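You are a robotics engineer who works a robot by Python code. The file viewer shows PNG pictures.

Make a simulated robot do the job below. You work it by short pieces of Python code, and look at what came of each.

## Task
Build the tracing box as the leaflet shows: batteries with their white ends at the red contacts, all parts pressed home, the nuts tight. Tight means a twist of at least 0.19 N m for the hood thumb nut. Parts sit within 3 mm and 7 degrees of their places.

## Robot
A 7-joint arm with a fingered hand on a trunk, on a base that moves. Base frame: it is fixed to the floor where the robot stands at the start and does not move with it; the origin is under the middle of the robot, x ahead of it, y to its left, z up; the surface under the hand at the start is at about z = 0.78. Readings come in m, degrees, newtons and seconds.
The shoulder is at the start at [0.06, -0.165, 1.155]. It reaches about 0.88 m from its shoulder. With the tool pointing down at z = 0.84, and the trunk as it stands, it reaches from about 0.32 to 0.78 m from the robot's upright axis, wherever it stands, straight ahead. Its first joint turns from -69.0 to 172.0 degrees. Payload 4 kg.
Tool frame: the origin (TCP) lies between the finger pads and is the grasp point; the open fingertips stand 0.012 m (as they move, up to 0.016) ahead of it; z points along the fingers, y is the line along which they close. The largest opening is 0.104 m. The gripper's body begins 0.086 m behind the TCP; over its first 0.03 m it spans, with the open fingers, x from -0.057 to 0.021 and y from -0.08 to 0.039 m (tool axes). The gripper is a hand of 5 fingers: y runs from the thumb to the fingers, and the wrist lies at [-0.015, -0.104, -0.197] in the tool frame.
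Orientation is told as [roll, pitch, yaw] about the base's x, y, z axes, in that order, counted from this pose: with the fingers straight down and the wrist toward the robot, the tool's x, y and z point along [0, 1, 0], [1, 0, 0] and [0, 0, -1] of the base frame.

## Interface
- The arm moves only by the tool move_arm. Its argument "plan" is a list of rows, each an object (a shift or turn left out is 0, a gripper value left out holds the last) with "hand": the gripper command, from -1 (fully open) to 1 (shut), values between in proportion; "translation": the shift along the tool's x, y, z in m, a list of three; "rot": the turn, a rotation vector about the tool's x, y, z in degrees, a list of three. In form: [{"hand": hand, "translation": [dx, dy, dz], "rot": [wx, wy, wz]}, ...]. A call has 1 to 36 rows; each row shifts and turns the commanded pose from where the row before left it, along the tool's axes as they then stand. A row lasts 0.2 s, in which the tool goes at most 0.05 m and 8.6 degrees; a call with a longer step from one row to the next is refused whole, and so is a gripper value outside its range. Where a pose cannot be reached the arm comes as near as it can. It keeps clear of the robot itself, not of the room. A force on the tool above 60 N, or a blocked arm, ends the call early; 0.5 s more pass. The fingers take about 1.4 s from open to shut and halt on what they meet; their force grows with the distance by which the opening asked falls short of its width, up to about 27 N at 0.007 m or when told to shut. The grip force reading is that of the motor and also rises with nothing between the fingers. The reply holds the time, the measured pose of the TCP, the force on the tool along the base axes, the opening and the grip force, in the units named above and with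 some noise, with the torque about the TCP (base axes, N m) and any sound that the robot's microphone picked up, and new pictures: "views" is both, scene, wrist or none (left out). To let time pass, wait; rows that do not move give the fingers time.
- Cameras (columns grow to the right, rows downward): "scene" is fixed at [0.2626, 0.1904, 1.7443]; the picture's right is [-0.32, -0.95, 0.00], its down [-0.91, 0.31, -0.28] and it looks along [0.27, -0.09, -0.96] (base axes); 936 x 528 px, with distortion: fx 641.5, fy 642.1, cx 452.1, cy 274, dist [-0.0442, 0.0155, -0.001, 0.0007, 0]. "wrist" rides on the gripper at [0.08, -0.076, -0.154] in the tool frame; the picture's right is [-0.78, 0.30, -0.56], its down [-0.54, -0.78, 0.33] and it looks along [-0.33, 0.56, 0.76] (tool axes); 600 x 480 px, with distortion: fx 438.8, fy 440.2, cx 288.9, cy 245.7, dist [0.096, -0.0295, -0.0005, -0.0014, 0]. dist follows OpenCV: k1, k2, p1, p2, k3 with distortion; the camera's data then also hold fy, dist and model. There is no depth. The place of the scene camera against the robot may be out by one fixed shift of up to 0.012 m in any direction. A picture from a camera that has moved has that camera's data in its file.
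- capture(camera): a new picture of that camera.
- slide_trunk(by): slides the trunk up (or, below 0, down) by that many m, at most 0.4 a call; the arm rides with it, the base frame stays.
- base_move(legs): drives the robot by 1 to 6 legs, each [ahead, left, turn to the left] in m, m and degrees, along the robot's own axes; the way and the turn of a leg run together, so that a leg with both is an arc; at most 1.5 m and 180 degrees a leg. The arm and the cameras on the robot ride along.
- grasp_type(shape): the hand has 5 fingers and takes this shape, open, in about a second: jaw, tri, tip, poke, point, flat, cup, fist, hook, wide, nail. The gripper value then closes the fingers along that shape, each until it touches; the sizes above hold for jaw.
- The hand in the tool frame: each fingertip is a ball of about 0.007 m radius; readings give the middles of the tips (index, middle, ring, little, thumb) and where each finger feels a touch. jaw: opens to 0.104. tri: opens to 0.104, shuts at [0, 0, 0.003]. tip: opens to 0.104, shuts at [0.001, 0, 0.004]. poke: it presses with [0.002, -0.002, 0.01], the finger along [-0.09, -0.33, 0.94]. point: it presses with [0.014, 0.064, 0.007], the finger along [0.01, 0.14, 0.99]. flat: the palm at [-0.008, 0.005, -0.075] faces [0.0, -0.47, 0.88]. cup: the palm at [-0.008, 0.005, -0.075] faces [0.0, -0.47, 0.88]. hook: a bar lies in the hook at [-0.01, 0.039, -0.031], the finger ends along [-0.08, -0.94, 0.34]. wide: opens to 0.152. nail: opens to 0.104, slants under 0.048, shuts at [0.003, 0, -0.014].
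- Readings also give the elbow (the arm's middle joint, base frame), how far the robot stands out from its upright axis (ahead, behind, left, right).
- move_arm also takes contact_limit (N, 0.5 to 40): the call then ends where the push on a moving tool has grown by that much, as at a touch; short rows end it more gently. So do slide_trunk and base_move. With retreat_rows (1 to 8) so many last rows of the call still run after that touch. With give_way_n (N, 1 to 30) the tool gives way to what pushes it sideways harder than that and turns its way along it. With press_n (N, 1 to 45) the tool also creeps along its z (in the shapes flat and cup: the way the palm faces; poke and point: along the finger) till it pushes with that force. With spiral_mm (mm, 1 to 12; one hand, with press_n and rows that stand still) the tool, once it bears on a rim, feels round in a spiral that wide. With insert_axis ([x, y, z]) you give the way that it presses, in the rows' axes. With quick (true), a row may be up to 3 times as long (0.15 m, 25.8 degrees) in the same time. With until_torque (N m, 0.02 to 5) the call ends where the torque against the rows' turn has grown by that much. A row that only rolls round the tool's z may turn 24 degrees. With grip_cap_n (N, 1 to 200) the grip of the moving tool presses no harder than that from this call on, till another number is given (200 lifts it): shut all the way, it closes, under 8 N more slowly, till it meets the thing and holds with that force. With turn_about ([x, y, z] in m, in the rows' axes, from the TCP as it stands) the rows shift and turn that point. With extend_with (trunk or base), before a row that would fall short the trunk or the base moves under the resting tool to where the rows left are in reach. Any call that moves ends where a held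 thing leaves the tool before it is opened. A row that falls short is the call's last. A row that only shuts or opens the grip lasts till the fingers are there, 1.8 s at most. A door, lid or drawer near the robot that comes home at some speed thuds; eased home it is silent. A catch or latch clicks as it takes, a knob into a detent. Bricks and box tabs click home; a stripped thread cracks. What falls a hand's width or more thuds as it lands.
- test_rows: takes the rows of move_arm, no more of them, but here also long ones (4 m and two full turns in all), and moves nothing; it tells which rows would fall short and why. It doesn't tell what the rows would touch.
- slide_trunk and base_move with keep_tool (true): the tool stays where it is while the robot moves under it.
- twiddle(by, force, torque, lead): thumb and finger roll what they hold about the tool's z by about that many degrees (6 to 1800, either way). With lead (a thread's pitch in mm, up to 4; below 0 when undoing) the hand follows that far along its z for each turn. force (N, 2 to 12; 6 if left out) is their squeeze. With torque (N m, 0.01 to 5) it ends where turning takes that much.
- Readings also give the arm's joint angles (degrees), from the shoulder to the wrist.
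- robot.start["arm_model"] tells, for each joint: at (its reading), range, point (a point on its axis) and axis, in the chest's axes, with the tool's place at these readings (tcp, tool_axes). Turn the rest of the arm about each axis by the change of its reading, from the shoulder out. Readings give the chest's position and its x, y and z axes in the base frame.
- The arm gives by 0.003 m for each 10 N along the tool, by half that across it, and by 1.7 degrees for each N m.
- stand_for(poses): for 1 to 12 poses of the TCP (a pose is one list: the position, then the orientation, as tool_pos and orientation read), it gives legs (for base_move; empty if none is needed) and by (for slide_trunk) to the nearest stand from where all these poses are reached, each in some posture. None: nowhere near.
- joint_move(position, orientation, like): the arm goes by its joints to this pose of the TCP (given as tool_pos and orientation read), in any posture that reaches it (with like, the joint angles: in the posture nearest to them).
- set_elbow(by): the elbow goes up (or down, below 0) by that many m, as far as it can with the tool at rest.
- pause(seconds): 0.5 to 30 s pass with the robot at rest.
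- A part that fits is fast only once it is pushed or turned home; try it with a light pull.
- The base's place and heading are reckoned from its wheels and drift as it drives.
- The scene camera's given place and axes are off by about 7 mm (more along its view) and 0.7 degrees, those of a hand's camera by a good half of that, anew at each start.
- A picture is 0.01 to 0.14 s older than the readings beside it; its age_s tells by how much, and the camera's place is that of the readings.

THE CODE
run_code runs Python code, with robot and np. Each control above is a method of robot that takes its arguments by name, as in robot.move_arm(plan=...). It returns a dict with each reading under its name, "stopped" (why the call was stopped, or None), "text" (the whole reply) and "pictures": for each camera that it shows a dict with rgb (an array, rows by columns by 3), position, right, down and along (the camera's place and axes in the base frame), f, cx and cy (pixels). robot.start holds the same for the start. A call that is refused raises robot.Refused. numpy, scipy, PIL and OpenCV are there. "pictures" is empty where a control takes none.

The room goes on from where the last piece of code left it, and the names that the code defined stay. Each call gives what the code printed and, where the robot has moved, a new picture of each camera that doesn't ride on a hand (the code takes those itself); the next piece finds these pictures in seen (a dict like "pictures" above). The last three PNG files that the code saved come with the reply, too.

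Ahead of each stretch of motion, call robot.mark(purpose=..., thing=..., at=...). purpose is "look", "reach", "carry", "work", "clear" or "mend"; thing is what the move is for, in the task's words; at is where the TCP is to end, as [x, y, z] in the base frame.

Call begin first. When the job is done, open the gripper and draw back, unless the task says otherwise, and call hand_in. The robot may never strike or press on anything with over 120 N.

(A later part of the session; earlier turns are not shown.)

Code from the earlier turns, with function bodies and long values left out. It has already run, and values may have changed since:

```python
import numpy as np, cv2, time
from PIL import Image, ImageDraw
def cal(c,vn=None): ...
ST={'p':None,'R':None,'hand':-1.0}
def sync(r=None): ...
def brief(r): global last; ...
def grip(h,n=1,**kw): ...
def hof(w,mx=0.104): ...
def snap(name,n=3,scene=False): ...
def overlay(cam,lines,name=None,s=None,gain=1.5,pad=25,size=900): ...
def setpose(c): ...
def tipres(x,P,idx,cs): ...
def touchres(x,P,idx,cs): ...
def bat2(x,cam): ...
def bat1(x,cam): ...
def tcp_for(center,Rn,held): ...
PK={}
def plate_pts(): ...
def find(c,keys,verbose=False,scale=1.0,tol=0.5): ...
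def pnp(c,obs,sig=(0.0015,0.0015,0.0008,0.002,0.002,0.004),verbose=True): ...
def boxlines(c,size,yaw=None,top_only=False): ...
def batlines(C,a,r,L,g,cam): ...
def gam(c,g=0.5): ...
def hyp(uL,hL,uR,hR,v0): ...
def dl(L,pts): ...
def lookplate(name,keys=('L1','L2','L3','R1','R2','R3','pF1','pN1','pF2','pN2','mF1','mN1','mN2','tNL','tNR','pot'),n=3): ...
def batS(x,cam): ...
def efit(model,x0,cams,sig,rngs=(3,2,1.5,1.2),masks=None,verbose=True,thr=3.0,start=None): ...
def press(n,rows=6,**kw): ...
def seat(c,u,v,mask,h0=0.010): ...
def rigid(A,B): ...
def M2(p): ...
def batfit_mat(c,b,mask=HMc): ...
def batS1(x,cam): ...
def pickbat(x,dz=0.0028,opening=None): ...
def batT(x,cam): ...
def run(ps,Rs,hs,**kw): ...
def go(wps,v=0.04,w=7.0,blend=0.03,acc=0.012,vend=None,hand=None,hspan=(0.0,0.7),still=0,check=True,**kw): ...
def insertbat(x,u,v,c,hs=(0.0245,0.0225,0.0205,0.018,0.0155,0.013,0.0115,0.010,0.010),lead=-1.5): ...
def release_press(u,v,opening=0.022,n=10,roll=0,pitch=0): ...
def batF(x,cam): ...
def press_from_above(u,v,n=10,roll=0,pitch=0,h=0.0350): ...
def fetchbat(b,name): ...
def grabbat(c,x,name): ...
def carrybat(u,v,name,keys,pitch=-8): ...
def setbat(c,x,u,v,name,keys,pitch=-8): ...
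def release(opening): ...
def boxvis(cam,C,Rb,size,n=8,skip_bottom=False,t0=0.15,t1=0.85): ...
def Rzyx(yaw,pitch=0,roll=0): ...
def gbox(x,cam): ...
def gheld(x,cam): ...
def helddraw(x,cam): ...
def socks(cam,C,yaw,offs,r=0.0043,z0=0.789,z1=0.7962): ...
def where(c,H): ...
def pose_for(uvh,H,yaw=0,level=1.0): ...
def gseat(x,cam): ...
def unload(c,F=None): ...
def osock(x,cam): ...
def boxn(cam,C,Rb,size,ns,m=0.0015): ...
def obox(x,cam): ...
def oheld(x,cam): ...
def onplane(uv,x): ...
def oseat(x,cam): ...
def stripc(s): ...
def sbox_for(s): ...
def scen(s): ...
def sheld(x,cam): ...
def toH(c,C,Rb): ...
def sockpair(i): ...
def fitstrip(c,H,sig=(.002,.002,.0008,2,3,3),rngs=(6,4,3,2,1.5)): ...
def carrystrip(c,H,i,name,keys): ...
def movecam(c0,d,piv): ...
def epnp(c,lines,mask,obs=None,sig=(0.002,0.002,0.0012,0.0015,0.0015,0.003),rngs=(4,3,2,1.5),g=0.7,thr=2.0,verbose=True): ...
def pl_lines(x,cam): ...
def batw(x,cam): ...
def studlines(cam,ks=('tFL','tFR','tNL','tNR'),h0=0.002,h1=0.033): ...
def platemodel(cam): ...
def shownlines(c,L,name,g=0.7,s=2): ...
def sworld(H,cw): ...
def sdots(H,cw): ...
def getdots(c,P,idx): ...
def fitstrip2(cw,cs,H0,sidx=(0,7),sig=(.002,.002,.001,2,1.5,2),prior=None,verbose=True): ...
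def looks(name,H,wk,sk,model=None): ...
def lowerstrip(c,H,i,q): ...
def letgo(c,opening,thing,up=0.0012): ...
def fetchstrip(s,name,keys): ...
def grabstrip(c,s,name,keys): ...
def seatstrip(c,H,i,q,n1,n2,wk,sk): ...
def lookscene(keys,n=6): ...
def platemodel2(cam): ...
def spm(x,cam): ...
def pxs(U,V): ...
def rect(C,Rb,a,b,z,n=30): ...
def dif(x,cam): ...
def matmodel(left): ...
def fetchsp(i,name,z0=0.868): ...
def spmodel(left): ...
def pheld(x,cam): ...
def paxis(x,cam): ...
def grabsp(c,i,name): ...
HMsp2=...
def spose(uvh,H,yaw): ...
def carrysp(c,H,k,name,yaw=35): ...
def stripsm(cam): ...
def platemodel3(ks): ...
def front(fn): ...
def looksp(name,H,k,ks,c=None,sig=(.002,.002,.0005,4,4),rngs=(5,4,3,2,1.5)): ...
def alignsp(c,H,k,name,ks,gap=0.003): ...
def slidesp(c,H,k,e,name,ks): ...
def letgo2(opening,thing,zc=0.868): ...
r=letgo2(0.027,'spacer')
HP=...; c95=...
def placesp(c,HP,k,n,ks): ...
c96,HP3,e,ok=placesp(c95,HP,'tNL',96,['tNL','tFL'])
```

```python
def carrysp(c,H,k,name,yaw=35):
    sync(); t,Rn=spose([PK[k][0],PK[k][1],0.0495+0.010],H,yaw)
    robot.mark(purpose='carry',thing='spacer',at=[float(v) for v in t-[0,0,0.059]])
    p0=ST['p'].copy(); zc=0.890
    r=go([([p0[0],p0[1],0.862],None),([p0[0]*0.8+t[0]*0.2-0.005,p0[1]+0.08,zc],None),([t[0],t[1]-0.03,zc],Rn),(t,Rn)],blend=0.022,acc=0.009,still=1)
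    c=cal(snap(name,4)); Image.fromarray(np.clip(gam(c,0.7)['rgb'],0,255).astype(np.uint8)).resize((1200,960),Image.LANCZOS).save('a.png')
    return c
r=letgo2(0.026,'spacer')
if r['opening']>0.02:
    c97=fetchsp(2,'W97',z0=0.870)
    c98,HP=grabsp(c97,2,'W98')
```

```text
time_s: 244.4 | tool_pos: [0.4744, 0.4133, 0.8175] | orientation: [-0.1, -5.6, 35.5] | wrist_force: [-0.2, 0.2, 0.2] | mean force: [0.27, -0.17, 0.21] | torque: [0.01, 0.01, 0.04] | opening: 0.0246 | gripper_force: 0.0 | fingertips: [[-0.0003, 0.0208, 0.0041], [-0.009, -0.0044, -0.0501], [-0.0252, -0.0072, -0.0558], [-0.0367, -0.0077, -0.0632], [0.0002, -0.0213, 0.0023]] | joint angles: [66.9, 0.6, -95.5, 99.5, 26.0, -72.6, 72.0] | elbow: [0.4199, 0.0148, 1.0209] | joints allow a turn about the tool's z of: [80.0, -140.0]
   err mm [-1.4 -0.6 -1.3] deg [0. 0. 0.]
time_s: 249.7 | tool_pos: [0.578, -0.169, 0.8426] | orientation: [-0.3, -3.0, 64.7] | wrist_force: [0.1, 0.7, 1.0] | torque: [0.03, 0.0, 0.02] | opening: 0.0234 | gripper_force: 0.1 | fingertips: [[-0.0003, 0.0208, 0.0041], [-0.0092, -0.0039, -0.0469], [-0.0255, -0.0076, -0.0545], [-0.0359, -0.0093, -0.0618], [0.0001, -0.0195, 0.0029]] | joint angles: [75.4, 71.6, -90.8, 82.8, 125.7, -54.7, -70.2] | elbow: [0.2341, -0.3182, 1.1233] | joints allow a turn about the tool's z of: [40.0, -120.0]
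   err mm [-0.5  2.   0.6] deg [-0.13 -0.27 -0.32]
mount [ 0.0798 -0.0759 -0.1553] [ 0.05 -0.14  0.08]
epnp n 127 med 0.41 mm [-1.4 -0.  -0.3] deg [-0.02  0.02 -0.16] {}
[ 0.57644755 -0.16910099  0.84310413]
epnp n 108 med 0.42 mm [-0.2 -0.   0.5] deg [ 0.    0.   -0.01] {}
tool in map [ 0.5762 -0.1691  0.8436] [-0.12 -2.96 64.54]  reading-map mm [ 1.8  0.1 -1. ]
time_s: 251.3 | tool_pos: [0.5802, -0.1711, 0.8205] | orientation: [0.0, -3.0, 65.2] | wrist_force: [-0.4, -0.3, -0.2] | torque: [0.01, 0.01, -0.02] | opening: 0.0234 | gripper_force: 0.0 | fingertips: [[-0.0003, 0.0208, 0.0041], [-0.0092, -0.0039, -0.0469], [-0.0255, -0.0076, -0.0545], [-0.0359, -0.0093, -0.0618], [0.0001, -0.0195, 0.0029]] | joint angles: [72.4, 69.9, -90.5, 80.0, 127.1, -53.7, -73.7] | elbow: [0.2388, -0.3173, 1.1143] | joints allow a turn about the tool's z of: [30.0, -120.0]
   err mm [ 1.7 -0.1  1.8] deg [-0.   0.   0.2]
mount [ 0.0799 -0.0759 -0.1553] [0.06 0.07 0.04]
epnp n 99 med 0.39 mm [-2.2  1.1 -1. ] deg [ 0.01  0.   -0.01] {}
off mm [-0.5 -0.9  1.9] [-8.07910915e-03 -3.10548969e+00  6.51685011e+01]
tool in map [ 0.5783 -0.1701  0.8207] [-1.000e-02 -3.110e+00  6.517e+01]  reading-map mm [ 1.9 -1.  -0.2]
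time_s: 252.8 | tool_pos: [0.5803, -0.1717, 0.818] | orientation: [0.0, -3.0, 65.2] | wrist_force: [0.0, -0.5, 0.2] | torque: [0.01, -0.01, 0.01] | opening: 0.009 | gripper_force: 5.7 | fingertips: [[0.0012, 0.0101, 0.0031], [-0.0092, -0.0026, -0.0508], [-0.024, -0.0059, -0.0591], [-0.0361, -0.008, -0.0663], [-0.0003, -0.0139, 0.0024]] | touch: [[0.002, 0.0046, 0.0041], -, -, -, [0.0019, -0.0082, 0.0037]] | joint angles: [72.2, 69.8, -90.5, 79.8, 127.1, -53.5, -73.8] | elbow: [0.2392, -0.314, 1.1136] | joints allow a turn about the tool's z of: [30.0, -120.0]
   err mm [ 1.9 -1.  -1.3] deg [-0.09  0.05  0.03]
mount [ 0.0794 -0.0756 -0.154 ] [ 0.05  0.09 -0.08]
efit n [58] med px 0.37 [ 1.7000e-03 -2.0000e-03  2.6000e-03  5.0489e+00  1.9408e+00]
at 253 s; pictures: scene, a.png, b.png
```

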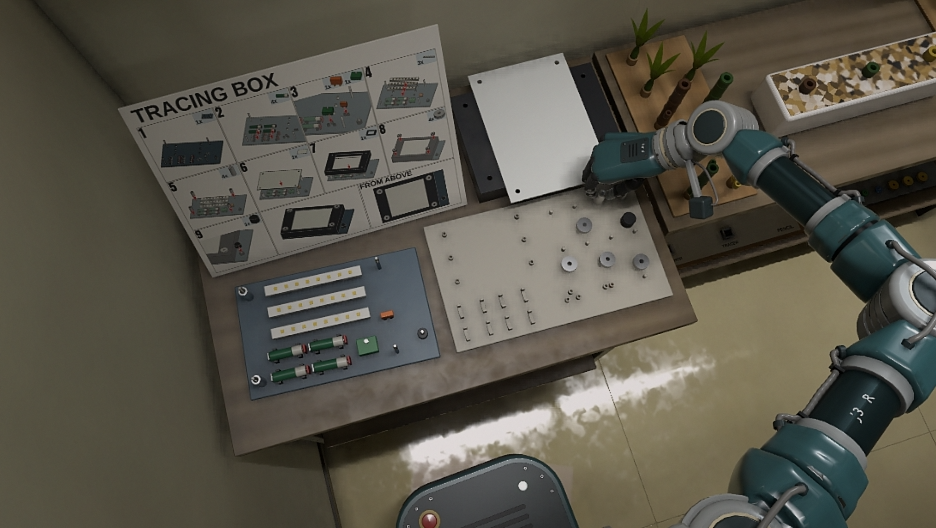

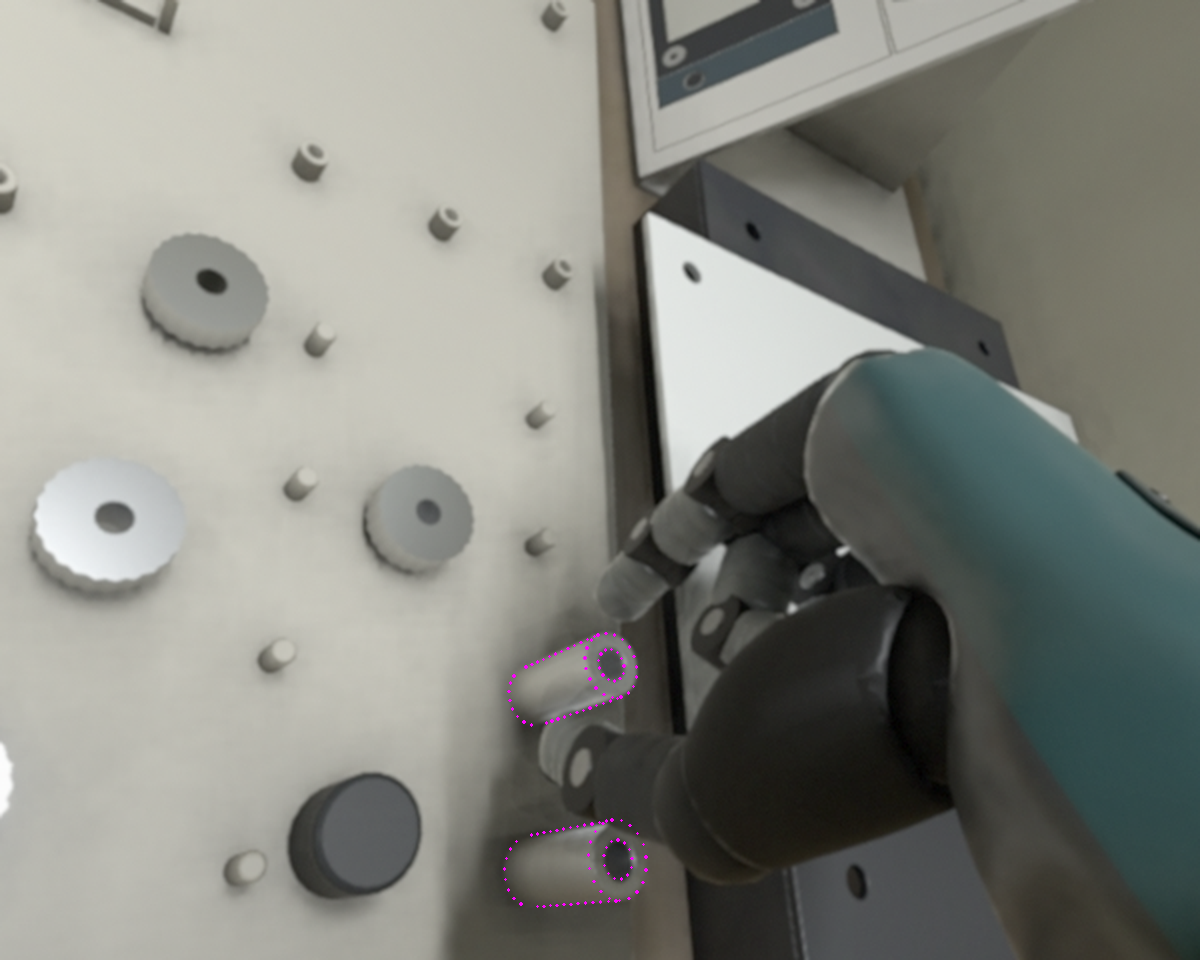

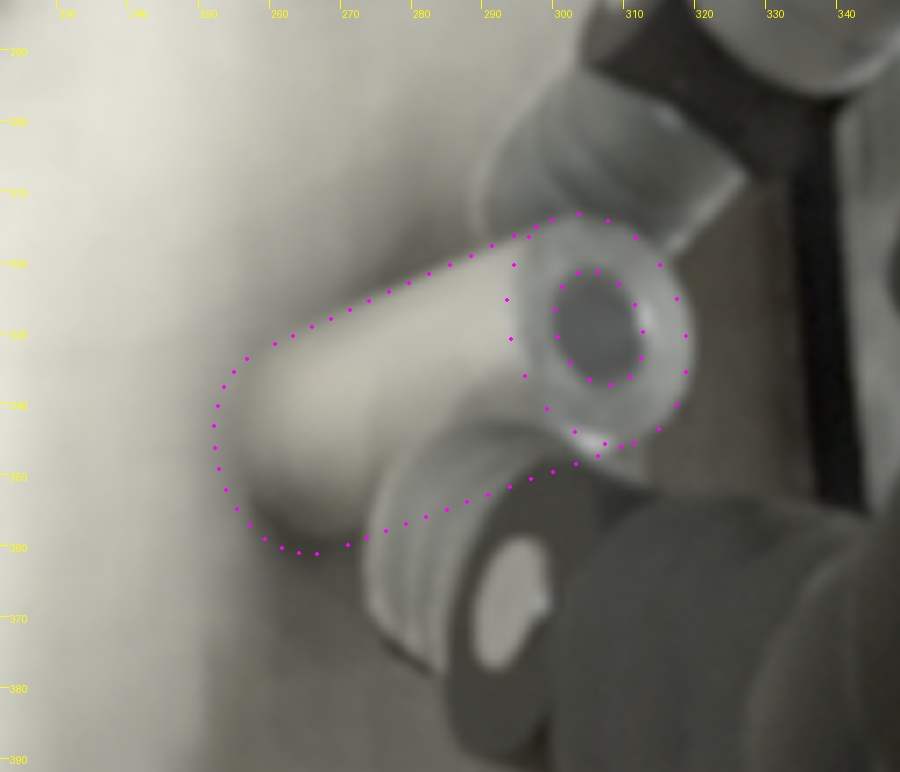

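```python
c99,HP3,e,ok=placesp(c98,HP,'tNR',99,['tNR','tFR']); print(ok)
```

```text
time_s: 256.2 | tool_pos: [0.4553, 0.2104, 0.8767] | orientation: [-1.8, -4.9, 35.2] | wrist_force: [0.2, 0.0, 0.1] | torque: [0.01, -0.01, -0.01] | opening: 0.0073 | gripper_force: 5.4 | fingertips: [[0.0008, 0.0097, 0.0055], [-0.0084, -0.0023, -0.0574], [-0.0247, -0.0046, -0.0649], [-0.0367, -0.0061, -0.0704], [-0.0003, -0.0139, 0.0024]] | touch: [[0.0007, 0.0058, 0.0045], -, -, -, [0.001, -0.0082, 0.0029]] | joint angles: [73.2, 35.7, -92.6, 133.6, 32.3, -74.2, 68.1] | elbow: [0.3887, -0.1847, 1.068] | joints allow a turn about the tool's z of: [100.0, -240.0]
   err mm [ 0.4  0.1 -0.8] deg [0.03 0.2  0.13]
mount [ 0.0814 -0.0756 -0.154 ] [0.06 0.05 0.01]
epnp n 663 med 0.38 mm [-0.6 -1.7  0.6] deg [ 0.01  0.   -0.  ] {'e10': 0.2, 'e11': 0.0, 'e12': 0.1, 'e13': 0.1, 'e14': 0.1, 'e15': 0.1, 'e16': 0.1, 'e20': 0.2, 'e21': 0.2, 'e22': 0.1, 'e23': 0.1, 'e24': 0.1, 'e25': 0.1, 'e26': 0.2, 'e27': 0.2, 'e30': 0.2, 'e31': 0.2, 'e32': 0.2, 'e33': 0.2, 'e34': 0.2, 'e35': 0.1, 'e36': 0.1, 'e37': 0.1}
efit n [55] med px 0.29 [ 1.6000e-03 -2.0000e-03  2.9000e-03  3.6465e+00 -4.2180e-01]
lower end - stud top mm [ 0.59 -0.7   9.42] lean deg [-2.5  0.8]
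tool in map [0.4544 0.21   0.8772] [-1.8  -4.99 35.2 ]  reading-map mm [ 0.9  0.4 -0.5]
time_s: 257.5 | tool_pos: [0.4552, 0.2105, 0.8702] | orientation: [0.2, -3.6, 35.1] | wrist_force: [-0.2, -0.5, 0.3] | torque: [-0.01, 0.01, -0.01] | opening: 0.0073 | gripper_force: 5.4 | fingertips: [[0.0008, 0.0097, 0.0055], [-0.0084, -0.0023, -0.0574], [-0.0247, -0.0046, -0.0649], [-0.0367, -0.0061, -0.0704], [-0.0003, -0.0139, 0.0024]] | touch: [[0.0002, 0.0051, 0.0032], -, -, -, [0.0013, -0.0088, 0.0031]] | joint angles: [72.6, 36.5, -92.3, 132.3, 34.2, -71.7, 67.3] | elbow: [0.3813, -0.1866, 1.0661] | joints allow a turn about the tool's z of: [100.0, -230.0]
   err mm [ 0.1  0.2 -1. ] deg [-0.21 -0.09 -0.1 ]
mount [ 0.0795 -0.0756 -0.1553] [-0.02  0.04  0.02]
epnp n 652 med 0.38 mm [-0.4  0.6  0.1] deg [ 0.   -0.02  0.02] {'e10': 0.2, 'e11': 0.0, 'e12': 0.1, 'e13': 0.1, 'e14': 0.2, 'e15': 0.2, 'e16': 0.2, 'e20': 0.2, 'e21': 0.2, 'e22': 0.1, 'e23': 0.1, 'e24': 0.2, 'e25': 0.1, 'e26': 0.1, 'e27': 0.3, 'e30': 0.3, 'e31': 0.3, 'e32': 0.3, 'e33': 0.2, 'e34': 0.1, 'e35': 0.1, 'e36': 0.1, 'e37': 0.2}
efit n [55] med px 0.26 [ 1.6000e-03 -2.0000e-03  2.9000e-03  3.6498e+00 -5.1450e-01]
lower end - stud top mm [0.39 0.2  3.58] lean deg [-0.2  0.3]
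tool in map [0.4554 0.2105 0.8714] [ 0.16 -3.63 35.08]  reading-map mm [-0.2 -0.  -1.2]
time_s: 261.1 | tool_pos: [0.4552, 0.2101, 0.8152] | orientation: [0.2, -3.6, 35.1] | wrist_force: [0.5, -0.6, 2.7] | torque: [0.0, -0.02, 0.01] | opening: 0.0078 | gripper_force: 5.7 | fingertips: [[0.0008, 0.0097, 0.0043], [-0.0075, -0.0029, -0.0539], [-0.0245, -0.0055, -0.0612], [-0.0359, -0.0074, -0.0673], [-0.0003, -0.0139, 0.0024]] | touch: [[0.0019, 0.005, 0.0035], -, -, -, [0.0013, -0.0077, 0.0036]] | joint angles: [65.3, 36.3, -96.3, 127.7, 24.2, -67.1, 67.7] | elbow: [0.3688, -0.1875, 1.0378] | joints allow a turn about the tool's z of: [100.0, -50.0]
   err mm [ 0.2 -0.3 -0.6] deg [0.01 0.04 0.02]
mount [ 0.0801 -0.076  -0.154 ] [-0.01  0.03 -0.01]
epnp n 559 med 0.50 mm [0.4 0.5 0.1] deg [-0.04 -0.08 -0.03] {'e10': 0.1, 'e11': 0.2, 'e12': 0.2, 'e13': 0.2, 'e14': 0.2, 'e15': 0.2, 'e16': 0.3, 'e20': 0.0, 'e21': 0.0, 'e22': 0.1, 'e23': 0.1, 'e24': 0.2, 'e25': 0.2, 'e26': 0.1, 'e30': 0.3, 'e31': 0.3, 'e32': 0.2, 'e33': 0.2, 'e34': 0.2, 'e35': 0.2, 'e36': 0.1, 'e37': 0.1}
efit n [49] med px 0.22 [ 1.4000e-03 -1.1000e-03  2.3000e-03  7.6002e+00  2.6418e+00]
lower end - stud top mm [ -0.84   0.27 -52.01] lean deg [4.8 0.6]
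True
at 261 s; pictures: scene, a.png, b.png
```

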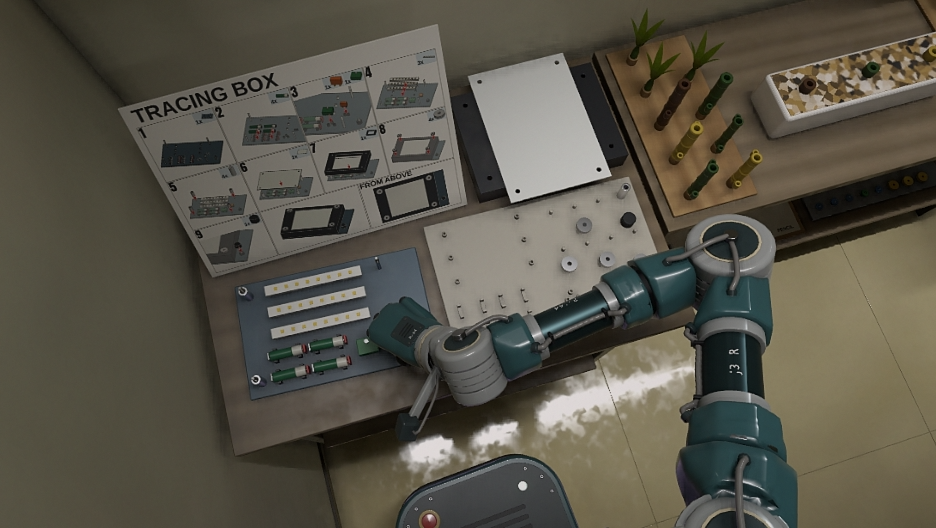

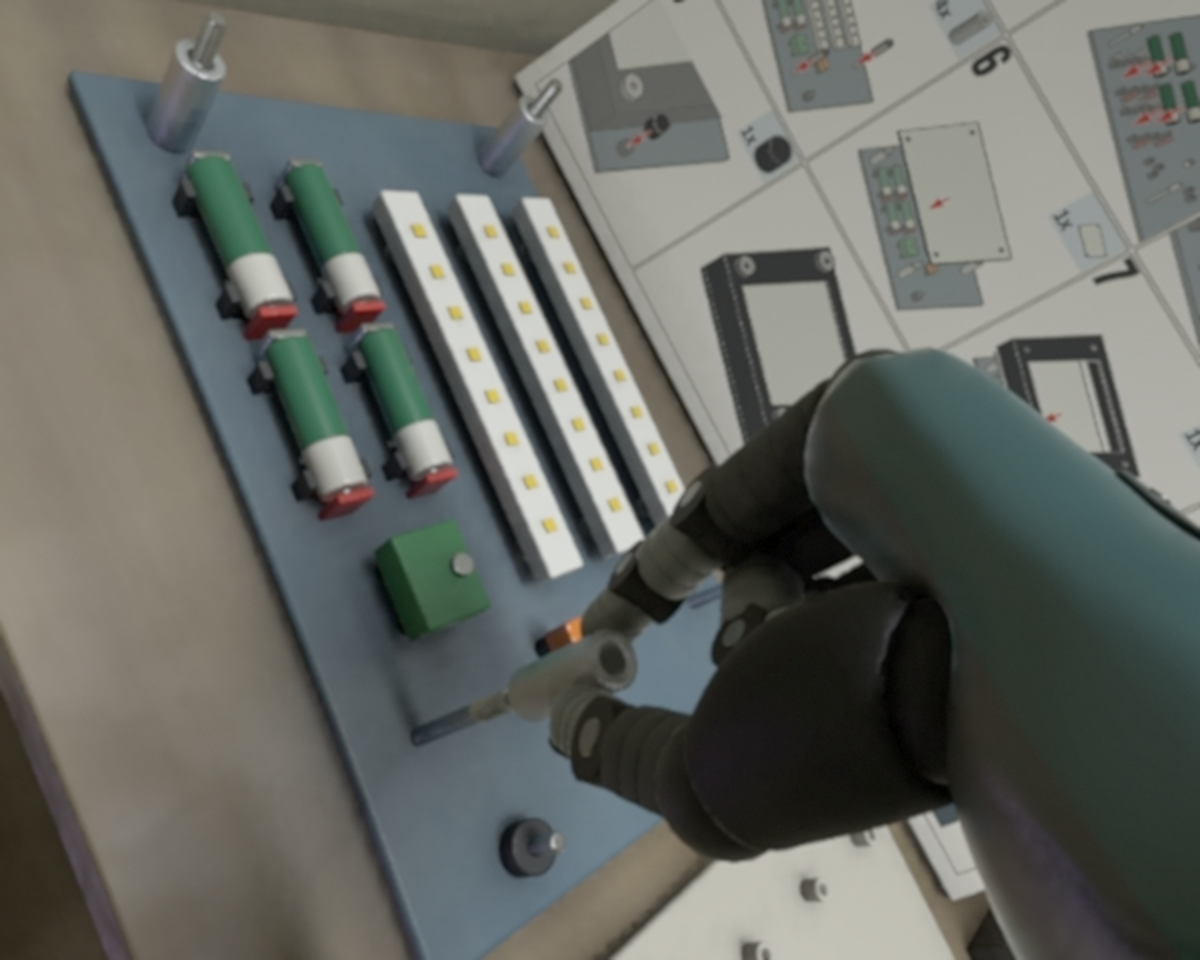

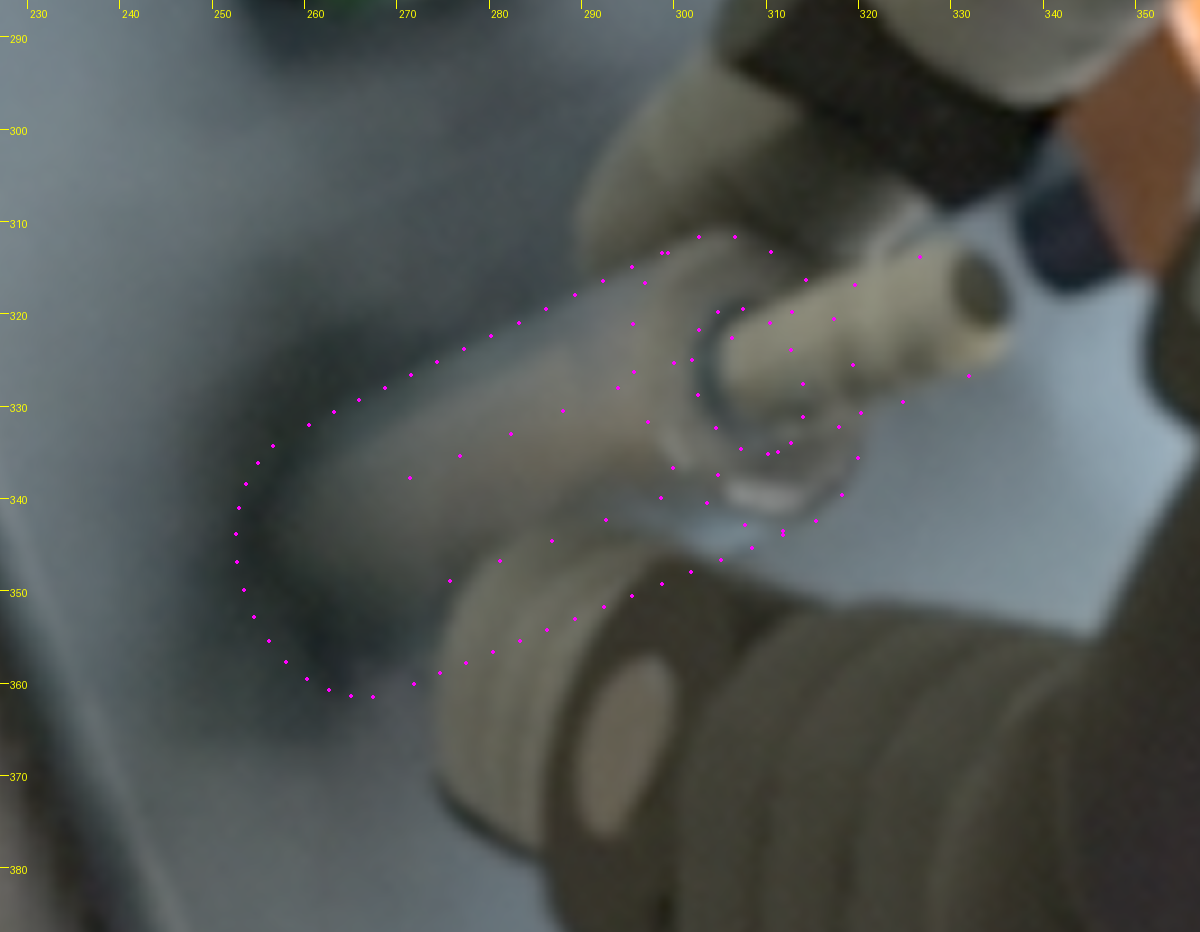

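```python
r=letgo2(0.026,'spacer')
if r['opening']>0.02:
    c100=fetchsp(3,'W100',z0=0.868)
    c101,HP=grabsp(c100,3,'W101')
```

```text
time_s: 262.9 | tool_pos: [0.4547, 0.2096, 0.8162] | orientation: [0.2, -3.6, 35.1] | wrist_force: [-0.4, 0.2, -0.5] | torque: [-0.04, -0.02, 0.0] | opening: 0.0261 | gripper_force: 0.1 | fingertips: [[-0.0001, 0.0198, 0.0039], [-0.008, -0.0041, -0.0478], [-0.0244, -0.0068, -0.0561], [-0.0363, -0.0079, -0.0619], [-0.0003, -0.0206, 0.0028]] | joint angles: [65.3, 36.5, -96.3, 127.9, 24.3, -67.0, 67.6] | elbow: [0.372, -0.1881, 1.0381] | joints allow a turn about the tool's z of: [100.0, -50.0]
   err mm [-0.5 -0.5  1. ] deg [0. 0. 0.]
time_s: 267.1 | tool_pos: [0.5761, -0.209, 0.8422] | orientation: [0.0, -3.2, 65.0] | wrist_force: [0.5, -0.1, -1.2] | torque: [-0.02, 0.02, -0.01] | opening: 0.0257 | gripper_force: 0.0 | fingertips: [[-0.0001, 0.0198, 0.0039], [-0.0082, -0.004, -0.0467], [-0.0244, -0.0068, -0.0561], [-0.0363, -0.0079, -0.0619], [-0.0001, -0.0202, 0.003]] | joint angles: [75.0, 71.9, -91.4, 75.9, 130.0, -58.6, -77.8] | elbow: [0.2308, -0.3173, 1.1234] | joints allow a turn about the tool's z of: [40.0, -110.0]
   err mm [1.  1.7 0.2] deg [ 0.18 -0.08  0.  ]
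mount [ 0.0795 -0.0758 -0.1529] [-0.04 -0.08 -0.01]
epnp n 94 med 0.14 mm [-1.5  0.5 -0.7] deg [-0.02 -0.02 -0.19] {}
[ 0.57506526 -0.20883885  0.83990581]
epnp n 54 med 0.43 mm [-0.3 -0.1  0.3] deg [-0. -0. -0.] {}
tool in map [ 0.5748 -0.2089  0.8402] [ 1.000e-02 -3.110e+00  6.483e+01]  reading-map mm [ 1.3 -0.1  2. ]
time_s: 268.5 | tool_pos: [0.5768, -0.2122, 0.8195] | orientation: [0.0, -3.2, 64.9] | wrist_force: [0.6, -0.7, -0.2] | torque: [-0.01, 0.0, 0.0] | opening: 0.0257 | gripper_force: 0.0 | fingertips: [[-0.0001, 0.0198, 0.0039], [-0.0082, -0.004, -0.0467], [-0.0244, -0.0068, -0.0561], [-0.0363, -0.0079, -0.0619], [-0.0001, -0.0202, 0.003]] | joint angles: [72.2, 70.7, -91.0, 73.8, 131.2, -57.3, -80.6] | elbow: [0.2358, -0.3177, 1.1175] | joints allow a turn about the tool's z of: [40.0, -110.0]
   err mm [ 1.7 -1.5  0.8] deg [ 0.18 -0.08 -0.1 ]
mount [ 0.0803 -0.0754 -0.1561] [-0.05 -0.04 -0.13]
epnp n 59 med 0.32 mm [-2.  -0.3  0.1] deg [ 0.   -0.01 -0.  ] {}
off mm [0.3 1.5 2.7] [-6.47462469e-02 -3.10236206e+00  6.49805192e+01]
tool in map [ 0.5747 -0.2123  0.8213] [-6.000e-02 -3.100e+00  6.498e+01]  reading-map mm [ 2.1  0.1 -1.8]
time_s: 270.2 | tool_pos: [0.5771, -0.2115, 0.8175] | orientation: [0.0, -3.2, 65.0] | wrist_force: [-0.4, -0.2, 0.3] | torque: [0.01, -0.02, 0.0] | opening: 0.0102 | gripper_force: 5.3 | fingertips: [[-0.0002, 0.0133, 0.0046], [-0.0071, -0.0031, -0.0524], [-0.0235, -0.0066, -0.0608], [-0.0359, -0.0078, -0.0671], [0.0003, -0.011, 0.0027]] | touch: [[0.0003, 0.0088, 0.0026], -, -, -, [0.0002, -0.0065, 0.0047]] | joint angles: [71.9, 70.6, -91.1, 73.8, 131.2, -57.0, -80.6] | elbow: [0.2356, -0.3183, 1.1185] | joints allow a turn about the tool's z of: [40.0, -110.0]
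   err mm [ 2.1 -0.3 -2. ] deg [0.12 0.02 0.02]
mount [ 0.0811 -0.0747 -0.1548] [-0.06  0.11 -0.04]
efit n [41] med px 0.33 [ 2.4000e-03 -1.4000e-03  3.1000e-03  3.6972e+00 -5.7070e+00]
at 270 s; pictures: scene, a.png, b.png
```

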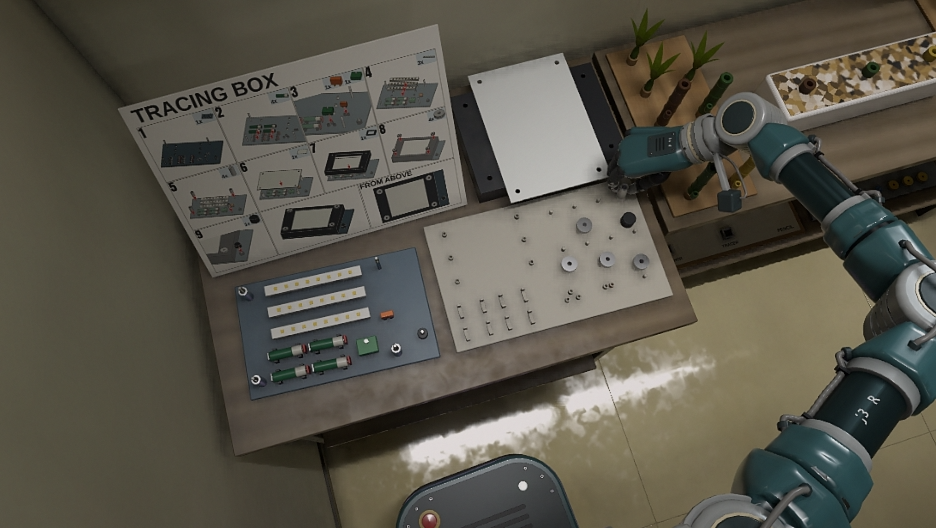

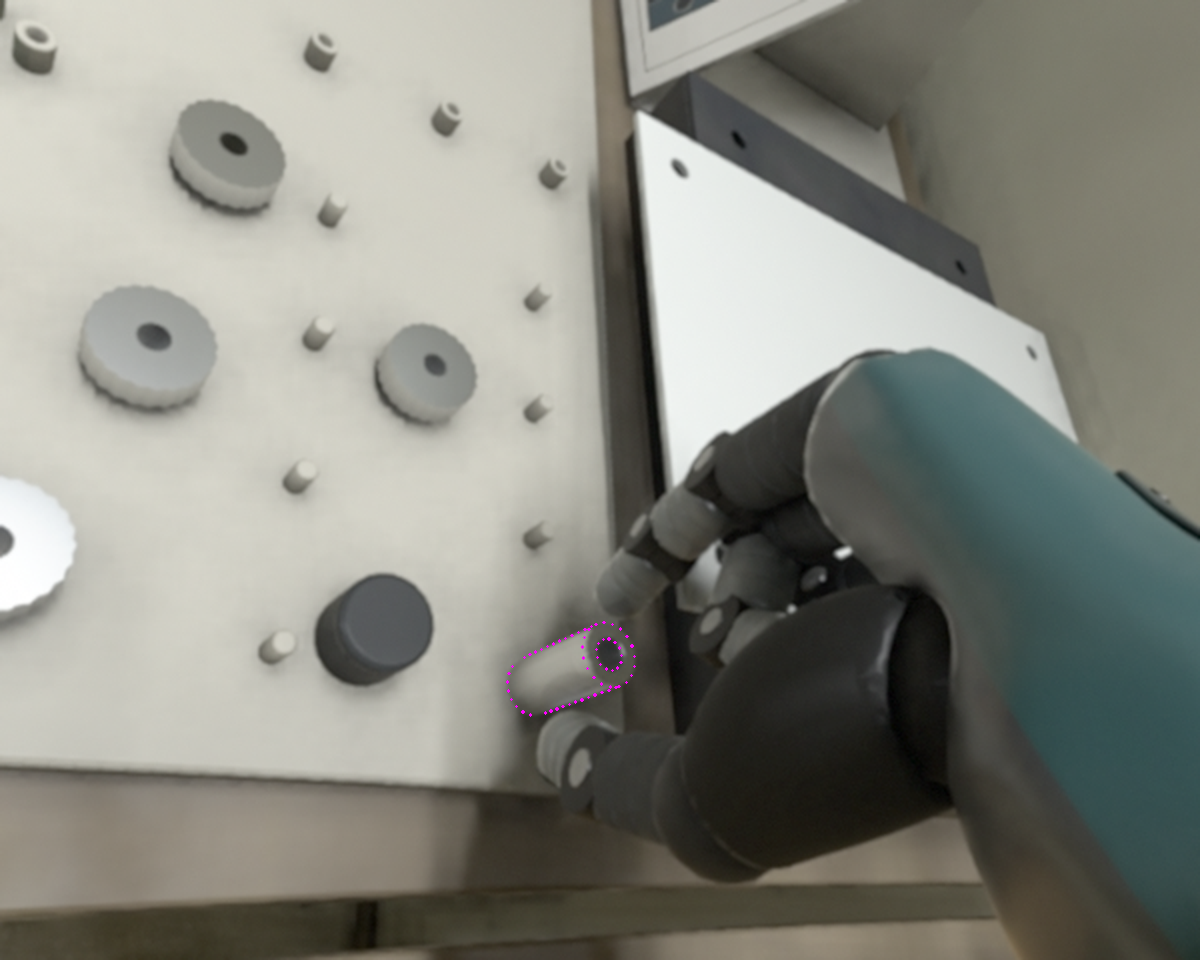

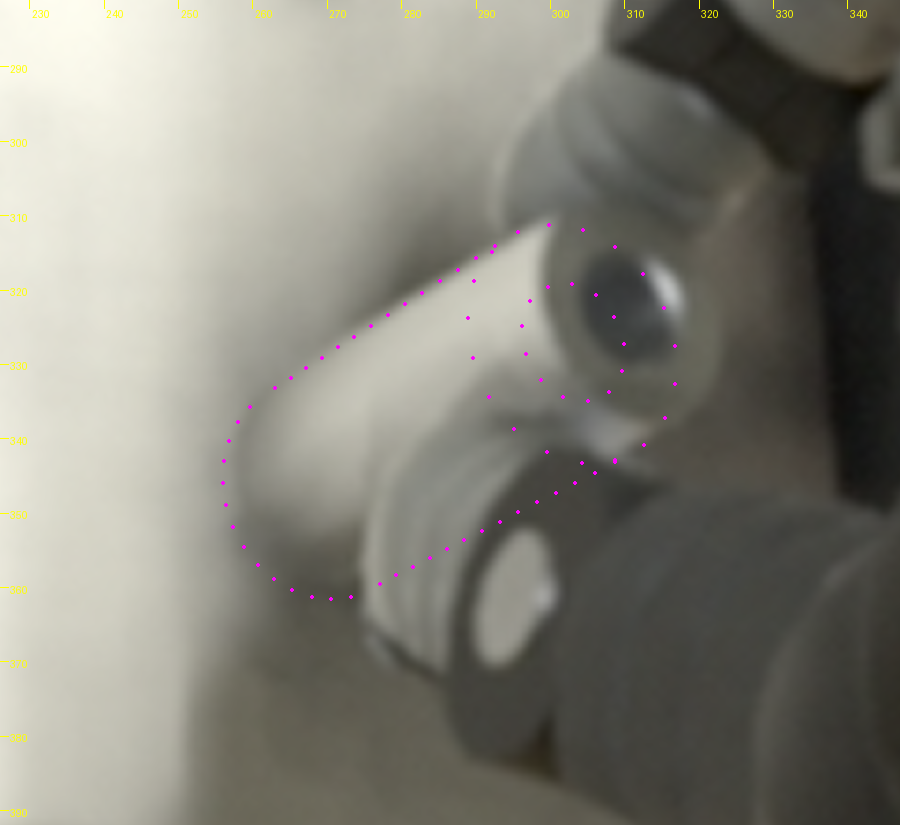

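```python
HP=efit(pheld,[0.0007,0.0012,0.0025,6,0],[gam(c101,0.7)],[.001,.001,.0005,2,2],masks=[HMsp2],rngs=(3,2,1.5),thr=1.5)
overlay(gam(c101,0.7),pheld(HP,c101),'c.png',gain=1.2,size=700,pad=30)
def placesp(c,HP,k,n,ks,yaw=35):
    c=carrysp(c,HP,k,'W%d'%n,yaw)
    c,H,e,tilt=looksp('W%d'%n,HP,k,ks,c=c,sig=(.001,.001,.0005,3,3),rngs=(4,3,2,1.5))
    if np.hypot(*e[:2])>0.006 or np.abs(tilt).max()>8: return c,H,e,False
    if np.hypot(*e[:2])>0.0012 or np.abs(tilt).max()>2:
        c,H,e,tilt=alignsp(c,H,k,'W%da'%n,ks,gap=0.0035)
        if np.hypot(*e[:2])>0.0018: return c,H,e,False
    c,H,e,tilt=slidesp(c,H,k,e,'W%db'%n,[])
    return c,H,e,e[2]<-0.046
c102,HP3,e,ok=placesp(c101,HP,'tFR',102,['tFR'],yaw=50); print(ok)
```

```text
efit n [62] med px 0.31 [ 5.00000e-04  1.40000e-03  2.60000e-03  1.00543e+01 -4.14200e-01]
time_s: 273.8 | tool_pos: [0.584, 0.1925, 0.8778] | orientation: [0.6, -9.7, 50.2] | wrist_force: [0.0, -0.6, 0.0] | torque: [-0.02, 0.01, 0.02] | opening: 0.0102 | gripper_force: 5.6 | fingertips: [[-0.0002, 0.0133, 0.0046], [-0.0077, -0.0022, -0.0563], [-0.0251, -0.0058, -0.0636], [-0.0367, -0.0059, -0.0695], [0.0017, -0.0101, 0.0025]] | touch: [[0.0003, 0.008, 0.0034], -, -, -, [0.0012, -0.0063, 0.0039]] | joint angles: [83.7, 40.7, -98.6, 108.9, 58.0, -36.7, 32.6] | elbow: [0.3765, -0.2077, 1.1184] | joints allow a turn about the tool's z of: [150.0, -10.0]
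   err mm [-3.4 -1.6  0.7] deg [-0.16  0.36  0.27]
mount [ 0.0793 -0.0761 -0.1535] [ 0.26 -0.11  0.01]
epnp n 546 med 0.27 mm [-0.1  0.5  1.2] deg [-0.25 -0.07 -0.1 ] {'e10': 0.3, 'e11': 0.3, 'e12': 0.1, 'e13': 0.2, 'e14': 0.2, 'e15': 0.2, 'e16': 0.3, 'e17': 0.4, 'e20': 0.4, 'e21': 0.4, 'e22': 0.4, 'e23': 0.4, 'e24': 0.2, 'e25': 0.3, 'e26': 0.4, 'e27': 0.4, 'e30': 0.4, 'e31': 0.2, 'e32': 0.2, 'e33': 0.1, 'e34': 0.0, 'e35': 0.1, 'e36': 0.2, 'e37': 0.4}
efit n [64] med px 0.22 [1.0000e-04 1.5000e-03 2.9000e-03 8.8364e+00 6.4590e-01]
lower end - stud top mm [-2.81 -0.69 10.99] lean deg [ 0.5 -1.4]
tool in map [0.5843 0.1932 0.8783] [ 0.52 -9.7  50.31]  reading-map mm [-0.3 -0.7 -0.5]
time_s: 274.4 | tool_pos: [0.5874, 0.1937, 0.87] | orientation: [-0.6, -9.0, 50.3] | wrist_force: [0.9, 0.1, -0.4] | torque: [0.02, 0.0, 0.01] | opening: 0.0101 | gripper_force: 5.3 | fingertips: [[-0.0002, 0.0133, 0.0046], [-0.0077, -0.0022, -0.0563], [-0.025, -0.0051, -0.0647], [-0.0365, -0.0042, -0.0693], [0.0005, -0.0109, 0.0029]] | touch: [[-0.0002, 0.0081, 0.0027], -, -, -, [0.0009, -0.0057, 0.0033]] | joint angles: [83.0, 39.5, -98.7, 108.1, 56.1, -37.7, 33.4] | elbow: [0.3846, -0.2004, 1.1166] | joints allow a turn about the tool's z of: [150.0, -10.0]
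   err mm [ 0.5 -0.6 -0.9] deg [ 0.16 -0.07 -0.05]
mount [ 0.0812 -0.0757 -0.1546] [ 0.07  0.03 -0.03]
epnp n 536 med 0.34 mm [0.5 0.1 1.3] deg [-0.08 -0.02 -0.33] {'e10': 0.2, 'e11': 0.2, 'e12': 0.1, 'e13': 0.1, 'e14': 0.2, 'e15': 0.2, 'e16': 0.2, 'e17': 0.3, 'e20': 0.4, 'e21': 0.3, 'e22': 0.3, 'e23': 0.3, 'e24': 0.3, 'e25': 0.3, 'e26': 0.3, 'e27': 0.4, 'e30': 0.2, 'e31': 0.2, 'e32': 0.1, 'e33': 0.1, 'e34': 0.0, 'e35': 0.1, 'e36': 0.1, 'e37': 0.3}
efit n [64] med px 0.26 [0.0000e+00 1.4000e-03 2.9000e-03 8.5949e+00 3.5020e-01]
lower end - stud top mm [0.5  0.42 4.3 ] lean deg [-0.5 -0.2]
tool in map [0.5873 0.1947 0.8717] [-0.69 -9.01 50.03]  reading-map mm [ 0.1 -1.  -1.7]
time_s: 278.3 | tool_pos: [0.5877, 0.1946, 0.8155] | orientation: [-0.6, -9.0, 50.3] | wrist_force: [-0.4, -0.1, 2.6] | torque: [-0.01, 0.05, 0.03] | opening: 0.0115 | gripper_force: 5.5 | fingertips: [[0.0013, 0.0116, 0.0033], [-0.0077, -0.0022, -0.0563], [-0.025, -0.0051, -0.0647], [-0.0365, -0.0042, -0.0693], [0.0006, -0.0117, 0.0032]] | touch: [[-0.0004, 0.0073, 0.0028], -, -, -, [0.0012, -0.0067, 0.0037]] | joint angles: [76.1, 38.0, -99.1, 104.3, 49.2, -34.4, 34.4] | elbow: [0.3827, -0.1927, 1.0784] | joints allow a turn about the tool's z of: [150.0, -10.0] | stopped in row 15: the force on the tool changed by as much as was asked; the commanded pose now lies on the row's line, as far along as the tool got
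   err mm [0.9 0.2 0.1] deg [0.05 0.08 0.29]
mount [ 0.0801 -0.075  -0.155 ] [-0.03 -0.04 -0.07]
epnp n 525 med 0.38 mm [-0.4  0.9  0.6] deg [-0.12 -0.08 -0.1 ] {'e10': 0.2, 'e11': 0.3, 'e12': 0.2, 'e13': 0.2, 'e14': 0.3, 'e15': 0.3, 'e16': 0.3, 'e17': 0.3, 'e20': 0.2, 'e21': 0.3, 'e22': 0.2, 'e23': 0.4, 'e24': 0.3, 'e25': 0.3, 'e26': 0.3, 'e27': 0.4, 'e30': 0.1, 'e31': 0.0, 'e32': 0.1, 'e33': 0.1, 'e34': 0.1, 'e35': 0.1, 'e36': 0.1, 'e37': 0.2}
efit n [54] med px 0.37 [-9.00000e-04  1.10000e-03  3.10000e-03  1.10926e+01  1.09580e+00]
lower end - stud top mm [ 4.600e-01  2.000e-02 -5.073e+01] lean deg [1.5 1.7]
True
at 278 s; pictures: scene, c.png, a.png, b.png
```

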